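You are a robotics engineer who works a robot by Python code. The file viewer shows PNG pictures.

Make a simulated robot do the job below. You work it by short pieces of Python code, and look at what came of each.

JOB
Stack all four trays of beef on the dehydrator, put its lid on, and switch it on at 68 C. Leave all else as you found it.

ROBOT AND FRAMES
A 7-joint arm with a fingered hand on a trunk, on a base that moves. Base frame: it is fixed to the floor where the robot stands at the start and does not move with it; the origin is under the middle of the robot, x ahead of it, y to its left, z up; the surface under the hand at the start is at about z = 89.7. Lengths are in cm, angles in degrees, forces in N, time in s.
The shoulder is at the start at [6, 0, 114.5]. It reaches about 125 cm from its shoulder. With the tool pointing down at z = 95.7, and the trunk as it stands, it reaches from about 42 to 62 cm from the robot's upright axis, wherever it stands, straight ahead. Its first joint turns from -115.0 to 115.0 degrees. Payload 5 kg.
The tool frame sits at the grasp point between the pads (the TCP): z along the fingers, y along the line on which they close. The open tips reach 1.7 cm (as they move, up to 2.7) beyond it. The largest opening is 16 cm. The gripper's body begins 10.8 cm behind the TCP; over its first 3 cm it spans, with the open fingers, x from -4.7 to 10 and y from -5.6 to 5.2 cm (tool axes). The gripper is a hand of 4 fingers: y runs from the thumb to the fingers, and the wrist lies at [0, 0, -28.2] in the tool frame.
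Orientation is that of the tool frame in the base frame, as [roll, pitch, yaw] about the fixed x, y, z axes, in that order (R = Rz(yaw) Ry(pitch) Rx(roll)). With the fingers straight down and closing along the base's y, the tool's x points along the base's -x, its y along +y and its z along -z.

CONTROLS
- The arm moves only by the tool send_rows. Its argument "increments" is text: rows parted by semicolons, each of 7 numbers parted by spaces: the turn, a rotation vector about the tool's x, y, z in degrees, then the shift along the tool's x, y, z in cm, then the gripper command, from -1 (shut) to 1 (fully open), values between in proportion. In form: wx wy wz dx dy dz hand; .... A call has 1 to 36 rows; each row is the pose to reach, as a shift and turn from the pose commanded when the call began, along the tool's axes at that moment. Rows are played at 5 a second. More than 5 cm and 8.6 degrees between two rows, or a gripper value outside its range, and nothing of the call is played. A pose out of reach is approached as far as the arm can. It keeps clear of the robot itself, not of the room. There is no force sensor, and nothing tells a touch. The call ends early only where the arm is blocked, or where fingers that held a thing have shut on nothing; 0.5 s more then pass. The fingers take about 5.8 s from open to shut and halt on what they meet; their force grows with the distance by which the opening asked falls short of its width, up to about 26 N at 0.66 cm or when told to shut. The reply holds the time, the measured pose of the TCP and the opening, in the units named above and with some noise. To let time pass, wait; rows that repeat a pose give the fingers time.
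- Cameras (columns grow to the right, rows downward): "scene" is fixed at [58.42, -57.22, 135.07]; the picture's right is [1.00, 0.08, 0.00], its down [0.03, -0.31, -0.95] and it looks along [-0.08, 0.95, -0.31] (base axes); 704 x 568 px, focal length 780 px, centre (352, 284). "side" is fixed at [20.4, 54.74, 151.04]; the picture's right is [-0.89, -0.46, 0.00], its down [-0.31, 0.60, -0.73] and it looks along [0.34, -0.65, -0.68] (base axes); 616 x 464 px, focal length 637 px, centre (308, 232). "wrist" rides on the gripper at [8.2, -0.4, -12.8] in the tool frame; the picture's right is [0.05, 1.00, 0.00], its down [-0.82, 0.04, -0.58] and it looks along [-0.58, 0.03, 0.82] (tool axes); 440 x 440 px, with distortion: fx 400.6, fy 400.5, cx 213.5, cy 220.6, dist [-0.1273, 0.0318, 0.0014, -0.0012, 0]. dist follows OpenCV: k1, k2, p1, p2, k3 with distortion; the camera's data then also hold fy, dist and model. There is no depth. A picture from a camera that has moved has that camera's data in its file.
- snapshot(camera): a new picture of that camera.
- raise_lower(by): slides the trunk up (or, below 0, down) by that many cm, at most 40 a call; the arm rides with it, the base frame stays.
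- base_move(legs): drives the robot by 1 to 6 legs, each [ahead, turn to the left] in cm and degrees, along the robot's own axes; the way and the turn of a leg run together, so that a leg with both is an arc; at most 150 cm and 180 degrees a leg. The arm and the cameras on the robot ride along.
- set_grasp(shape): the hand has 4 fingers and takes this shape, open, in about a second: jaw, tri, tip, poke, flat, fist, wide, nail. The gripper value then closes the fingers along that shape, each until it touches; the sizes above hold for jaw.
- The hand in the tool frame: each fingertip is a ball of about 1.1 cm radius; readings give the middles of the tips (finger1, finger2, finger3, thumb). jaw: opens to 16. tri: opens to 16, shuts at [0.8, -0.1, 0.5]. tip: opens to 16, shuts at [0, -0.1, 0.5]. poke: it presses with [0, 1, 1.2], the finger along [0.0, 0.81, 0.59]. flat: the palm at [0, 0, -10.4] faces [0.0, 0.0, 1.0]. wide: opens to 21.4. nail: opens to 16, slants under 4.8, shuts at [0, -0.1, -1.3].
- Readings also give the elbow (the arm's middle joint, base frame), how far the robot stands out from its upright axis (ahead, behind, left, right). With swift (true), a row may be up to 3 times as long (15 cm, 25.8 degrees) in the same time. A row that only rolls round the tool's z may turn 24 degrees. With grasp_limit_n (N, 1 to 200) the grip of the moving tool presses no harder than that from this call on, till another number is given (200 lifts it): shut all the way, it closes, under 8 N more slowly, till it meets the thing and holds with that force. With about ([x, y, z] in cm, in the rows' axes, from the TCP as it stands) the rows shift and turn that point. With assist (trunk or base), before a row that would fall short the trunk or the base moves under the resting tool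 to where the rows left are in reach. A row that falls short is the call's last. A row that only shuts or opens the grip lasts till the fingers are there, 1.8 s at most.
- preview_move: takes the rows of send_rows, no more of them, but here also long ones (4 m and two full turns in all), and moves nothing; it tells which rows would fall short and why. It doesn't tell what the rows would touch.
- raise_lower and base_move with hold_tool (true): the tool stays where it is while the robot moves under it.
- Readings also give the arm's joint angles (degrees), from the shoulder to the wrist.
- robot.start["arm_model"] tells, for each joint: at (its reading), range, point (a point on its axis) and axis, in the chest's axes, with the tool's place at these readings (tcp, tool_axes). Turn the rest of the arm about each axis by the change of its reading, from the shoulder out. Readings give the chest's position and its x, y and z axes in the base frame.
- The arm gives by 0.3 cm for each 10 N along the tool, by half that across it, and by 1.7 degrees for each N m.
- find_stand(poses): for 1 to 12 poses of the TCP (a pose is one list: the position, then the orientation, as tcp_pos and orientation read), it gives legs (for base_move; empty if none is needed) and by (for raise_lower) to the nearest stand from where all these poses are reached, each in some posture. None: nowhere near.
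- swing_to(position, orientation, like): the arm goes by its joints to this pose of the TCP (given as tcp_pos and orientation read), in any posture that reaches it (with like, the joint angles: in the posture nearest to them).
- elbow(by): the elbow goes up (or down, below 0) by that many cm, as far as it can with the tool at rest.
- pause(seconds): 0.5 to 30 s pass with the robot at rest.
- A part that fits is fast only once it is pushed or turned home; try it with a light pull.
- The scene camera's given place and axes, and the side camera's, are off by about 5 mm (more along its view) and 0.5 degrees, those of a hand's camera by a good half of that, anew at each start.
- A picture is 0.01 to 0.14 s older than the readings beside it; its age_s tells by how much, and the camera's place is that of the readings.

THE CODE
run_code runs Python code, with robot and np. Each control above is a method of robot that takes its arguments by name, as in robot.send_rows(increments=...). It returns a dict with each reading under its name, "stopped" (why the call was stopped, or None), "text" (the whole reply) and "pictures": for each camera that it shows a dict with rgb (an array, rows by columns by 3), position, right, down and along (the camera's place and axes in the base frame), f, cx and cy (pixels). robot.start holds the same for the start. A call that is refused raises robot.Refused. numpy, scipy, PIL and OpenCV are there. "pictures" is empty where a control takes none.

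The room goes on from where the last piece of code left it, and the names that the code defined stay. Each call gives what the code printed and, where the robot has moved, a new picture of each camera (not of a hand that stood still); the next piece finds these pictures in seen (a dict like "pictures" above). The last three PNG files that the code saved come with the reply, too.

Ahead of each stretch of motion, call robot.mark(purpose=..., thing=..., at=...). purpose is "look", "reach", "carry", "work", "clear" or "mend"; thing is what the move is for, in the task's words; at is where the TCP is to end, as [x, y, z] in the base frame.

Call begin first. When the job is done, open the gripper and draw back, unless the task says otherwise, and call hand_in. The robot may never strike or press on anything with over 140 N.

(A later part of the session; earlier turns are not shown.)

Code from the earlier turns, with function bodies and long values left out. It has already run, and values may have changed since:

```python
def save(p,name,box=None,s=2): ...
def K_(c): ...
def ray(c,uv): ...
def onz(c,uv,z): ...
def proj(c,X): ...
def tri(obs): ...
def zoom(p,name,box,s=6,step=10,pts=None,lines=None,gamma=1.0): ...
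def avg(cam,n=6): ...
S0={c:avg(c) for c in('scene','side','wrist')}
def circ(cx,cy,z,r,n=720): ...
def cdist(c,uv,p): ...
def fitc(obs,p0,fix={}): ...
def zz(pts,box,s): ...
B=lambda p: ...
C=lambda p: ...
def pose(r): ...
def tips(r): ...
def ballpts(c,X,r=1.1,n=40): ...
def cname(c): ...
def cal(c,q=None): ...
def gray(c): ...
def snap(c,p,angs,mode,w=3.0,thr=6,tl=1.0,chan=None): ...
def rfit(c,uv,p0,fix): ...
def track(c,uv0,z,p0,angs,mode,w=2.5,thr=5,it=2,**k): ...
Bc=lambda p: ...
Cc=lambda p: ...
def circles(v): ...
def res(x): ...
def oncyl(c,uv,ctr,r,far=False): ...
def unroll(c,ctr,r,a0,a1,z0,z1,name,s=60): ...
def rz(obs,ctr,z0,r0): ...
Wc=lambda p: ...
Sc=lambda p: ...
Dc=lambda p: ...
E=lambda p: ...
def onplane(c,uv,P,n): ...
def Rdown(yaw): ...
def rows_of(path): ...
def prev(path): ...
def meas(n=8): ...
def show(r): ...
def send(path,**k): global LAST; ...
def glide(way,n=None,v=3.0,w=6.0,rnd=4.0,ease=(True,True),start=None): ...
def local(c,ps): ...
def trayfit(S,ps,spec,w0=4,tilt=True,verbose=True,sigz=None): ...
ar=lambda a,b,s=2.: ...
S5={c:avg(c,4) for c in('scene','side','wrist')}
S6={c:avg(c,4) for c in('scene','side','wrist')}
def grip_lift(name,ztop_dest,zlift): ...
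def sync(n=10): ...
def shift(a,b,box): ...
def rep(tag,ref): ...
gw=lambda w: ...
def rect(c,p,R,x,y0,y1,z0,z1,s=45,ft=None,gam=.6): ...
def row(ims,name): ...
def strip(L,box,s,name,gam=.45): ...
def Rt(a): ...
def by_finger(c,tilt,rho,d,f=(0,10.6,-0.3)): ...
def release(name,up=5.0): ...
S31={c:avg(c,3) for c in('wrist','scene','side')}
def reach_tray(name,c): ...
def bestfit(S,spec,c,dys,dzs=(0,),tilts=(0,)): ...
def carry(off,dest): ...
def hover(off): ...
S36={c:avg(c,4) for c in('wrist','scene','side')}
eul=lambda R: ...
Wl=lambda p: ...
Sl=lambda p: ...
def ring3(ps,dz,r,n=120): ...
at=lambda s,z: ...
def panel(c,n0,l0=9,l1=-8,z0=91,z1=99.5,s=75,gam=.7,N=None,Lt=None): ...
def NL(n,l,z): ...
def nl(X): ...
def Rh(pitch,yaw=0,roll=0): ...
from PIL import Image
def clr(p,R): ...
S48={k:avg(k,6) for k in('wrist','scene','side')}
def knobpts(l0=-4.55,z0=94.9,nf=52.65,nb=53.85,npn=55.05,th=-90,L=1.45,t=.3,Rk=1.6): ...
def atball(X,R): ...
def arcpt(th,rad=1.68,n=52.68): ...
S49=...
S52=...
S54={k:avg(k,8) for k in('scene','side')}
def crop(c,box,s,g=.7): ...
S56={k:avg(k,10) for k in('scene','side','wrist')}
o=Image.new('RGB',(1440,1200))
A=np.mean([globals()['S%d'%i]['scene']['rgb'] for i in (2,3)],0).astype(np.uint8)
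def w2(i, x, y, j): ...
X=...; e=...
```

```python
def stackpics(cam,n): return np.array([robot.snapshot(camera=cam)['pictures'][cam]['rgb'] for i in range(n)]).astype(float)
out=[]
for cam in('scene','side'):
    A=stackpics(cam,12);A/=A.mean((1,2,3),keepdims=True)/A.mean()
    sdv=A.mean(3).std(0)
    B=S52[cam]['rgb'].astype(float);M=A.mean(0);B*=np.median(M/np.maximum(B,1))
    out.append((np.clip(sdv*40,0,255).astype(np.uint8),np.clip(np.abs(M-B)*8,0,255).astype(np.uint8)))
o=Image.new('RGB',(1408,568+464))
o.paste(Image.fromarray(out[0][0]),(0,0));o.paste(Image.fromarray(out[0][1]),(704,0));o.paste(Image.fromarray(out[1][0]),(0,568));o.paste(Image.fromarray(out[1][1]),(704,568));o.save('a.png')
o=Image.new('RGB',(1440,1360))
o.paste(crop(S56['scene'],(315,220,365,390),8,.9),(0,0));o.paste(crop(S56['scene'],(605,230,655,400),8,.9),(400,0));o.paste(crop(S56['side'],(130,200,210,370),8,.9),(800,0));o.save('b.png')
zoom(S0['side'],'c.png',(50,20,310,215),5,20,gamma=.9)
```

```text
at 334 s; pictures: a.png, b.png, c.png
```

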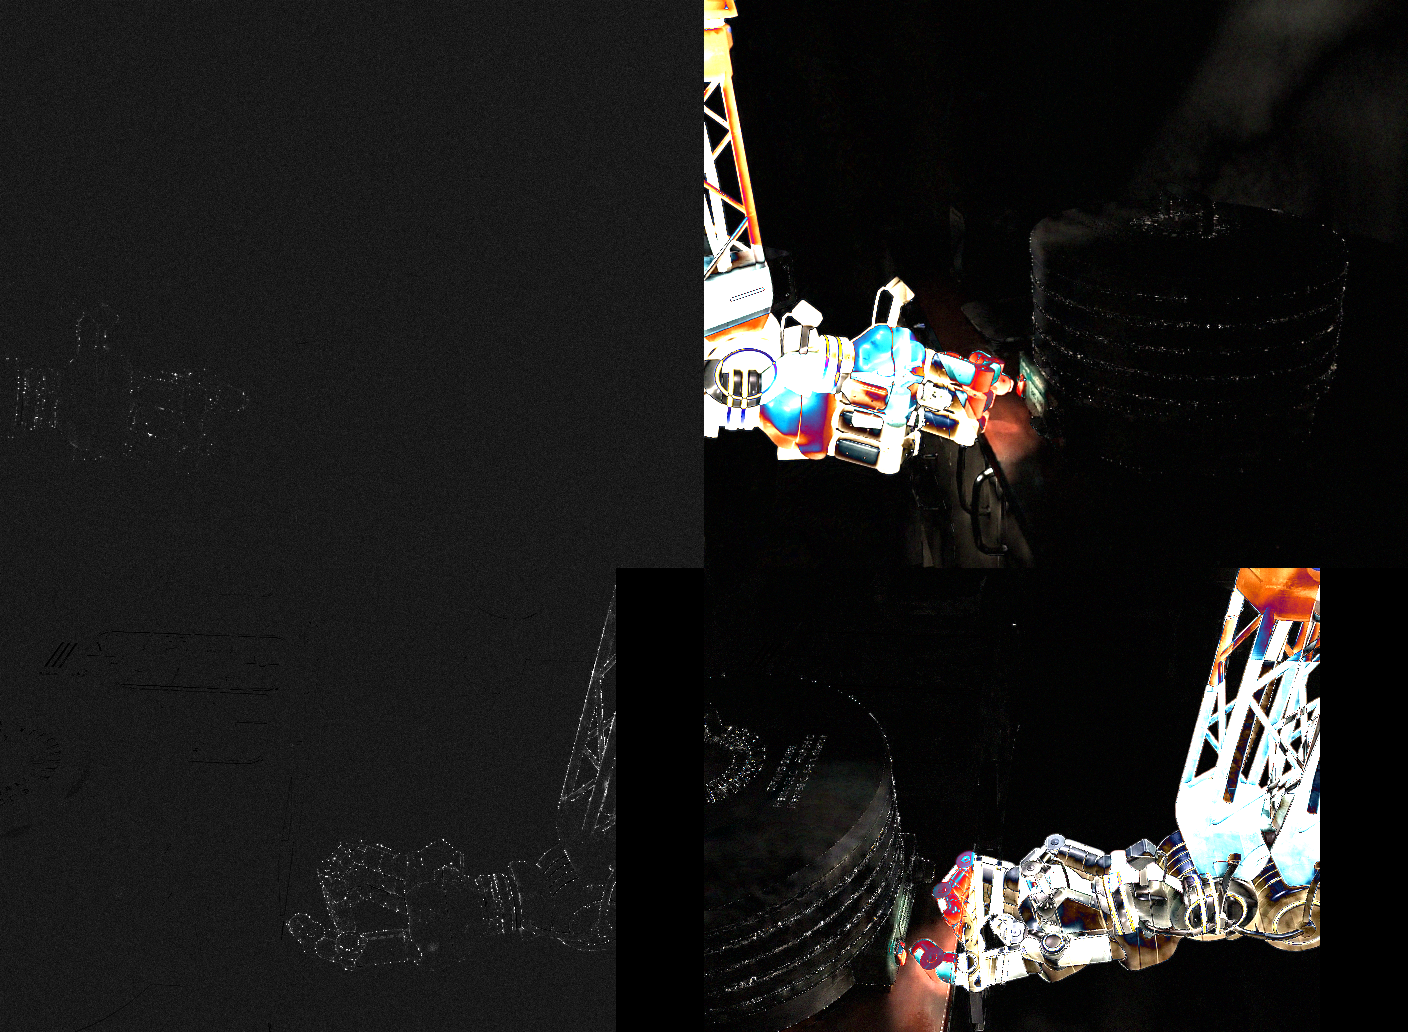

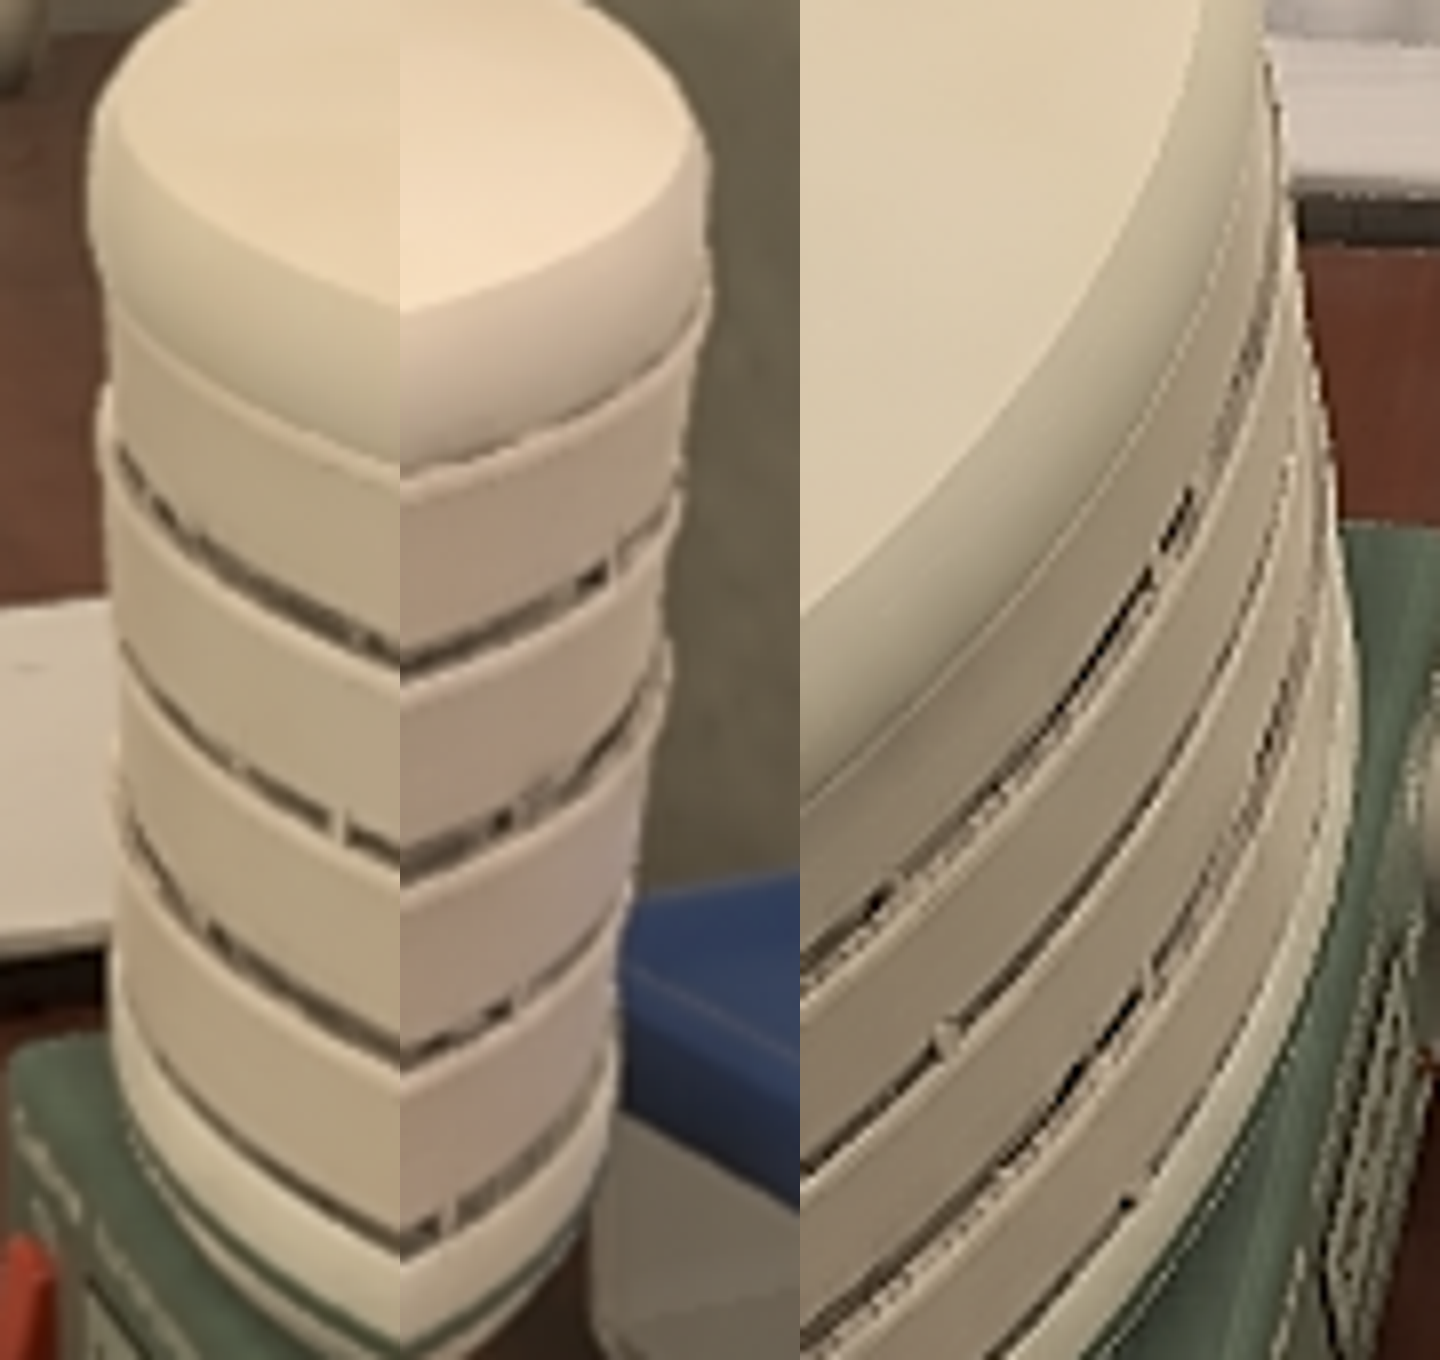

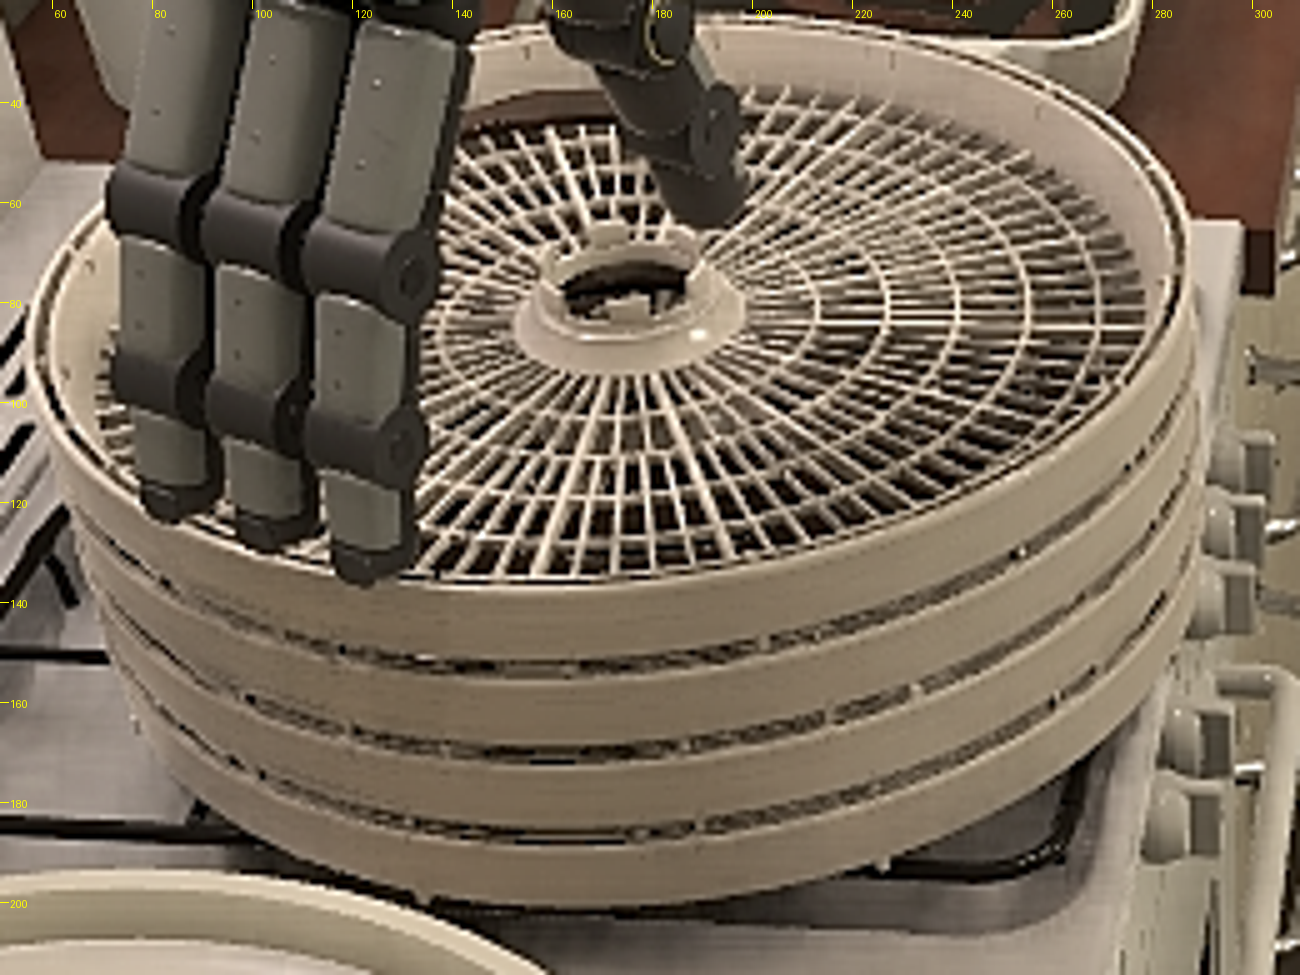

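```python
PE=NL(37,-1,100)
path=glide([(PE,Rh(15,4),1)],v=1.8,w=3.5)
t=prev(path);print(t)
if t.startswith('every'):
    robot.mark(purpose='clear',thing='dehydrator',at=[float(x) for x in PE])
    r=send(path)
    r=robot.set_grasp(shape='jaw');show(r)
    S57={k:avg(k,4) for k in('wrist','scene','side')}
    W=S57['wrist']
    ims=[panel(W,55.05,9,-8.5,91,99,60),panel(W,52.7,-1,-8.5,92,99,60)]
    o=Image.new('RGB',(1500,480));o.paste(ims[0],(0,0));o.paste(ims[1],(1050,0));o.save('a.png')
```

```text
every row is in reach
fingertips at the last pose, as now bent (base frame): [[32.5, 10.8, 103.9], [31.8, 10.3, 101.0], [31.0, 10.0, 98.1], [34.8, 13.6, 99.9]]
t 337.8 stopped None tcp [34.59, 13.42, 99.97] ori [-179.4, -75.1, 26.0] w 0.0
  cmd [ 34.52  13.36 100.  ] err [ 0.07  0.06 -0.03] tips [[2.97, 1.41, -3.9], [0.0, 1.5, -3.91], [-2.97, 1.33, -4.01], [-0.03, -0.07, 0.44]]
  q [31.2, 34.4, -2.7, 146.0, 94.3, 76.6, -90.1] elbow [9.07, 5.47, 153.21] base [-13.52, 34.62, -25.6] chest z 114.5
t 338.7 stopped None tcp [34.55, 13.41, 99.99] ori [-179.6, -75.2, 25.9] w 15.81
  cmd [ 34.52  13.36 100.  ] err [ 0.03  0.05 -0.01] tips [[2.99, 8.58, 0.77], [0.0, 8.69, 0.87], [-2.98, 8.49, 0.76], [-0.05, -8.59, 0.64]]
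  q [31.2, 34.4, -2.7, 146.0, 94.2, 76.7, -90.1] elbow [8.94, 5.17, 153.36] base [-13.53, 34.62, -25.6] chest z 114.5
at 340 s; pictures: scene, wrist, side, a.png
```

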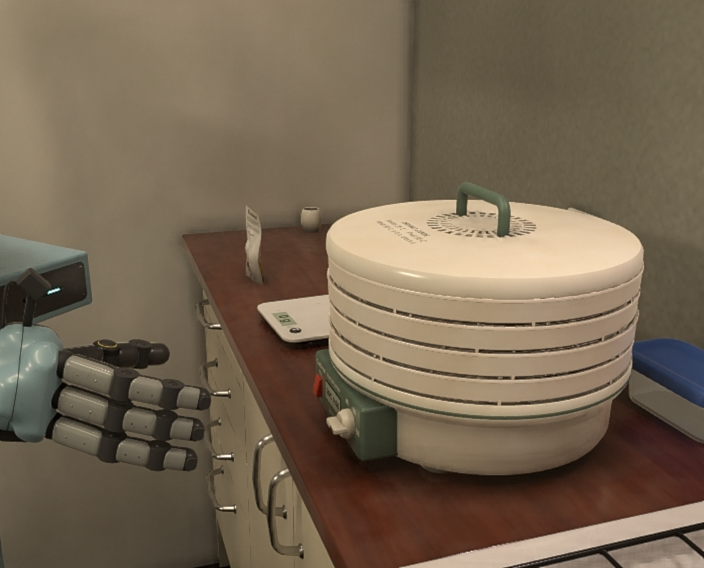

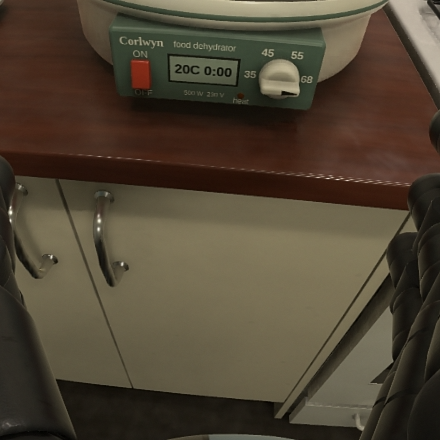

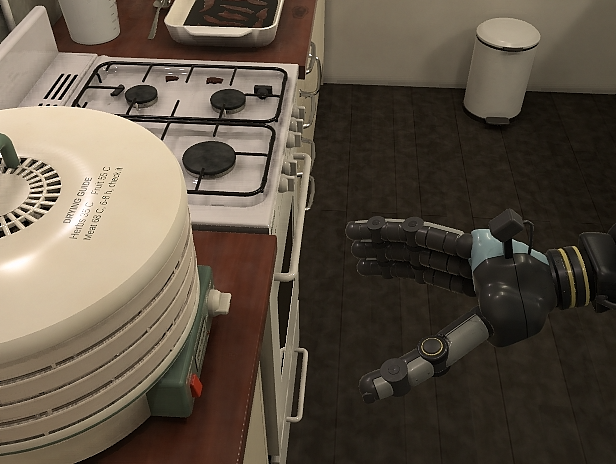

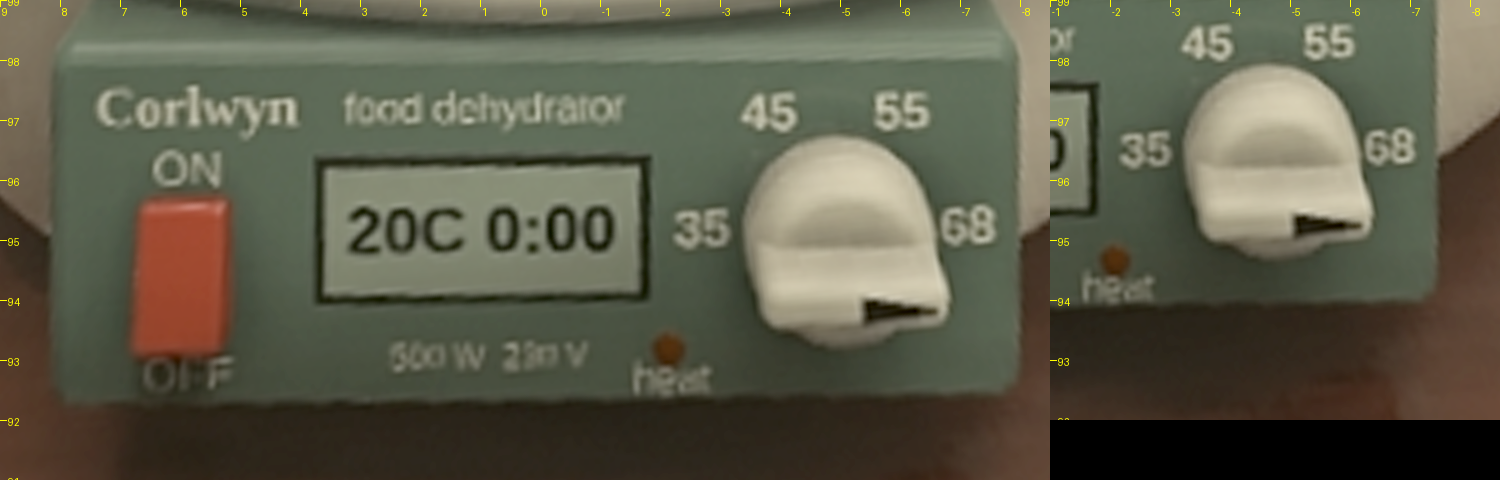

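Request:
hand_in()

```text
Handed in.
```

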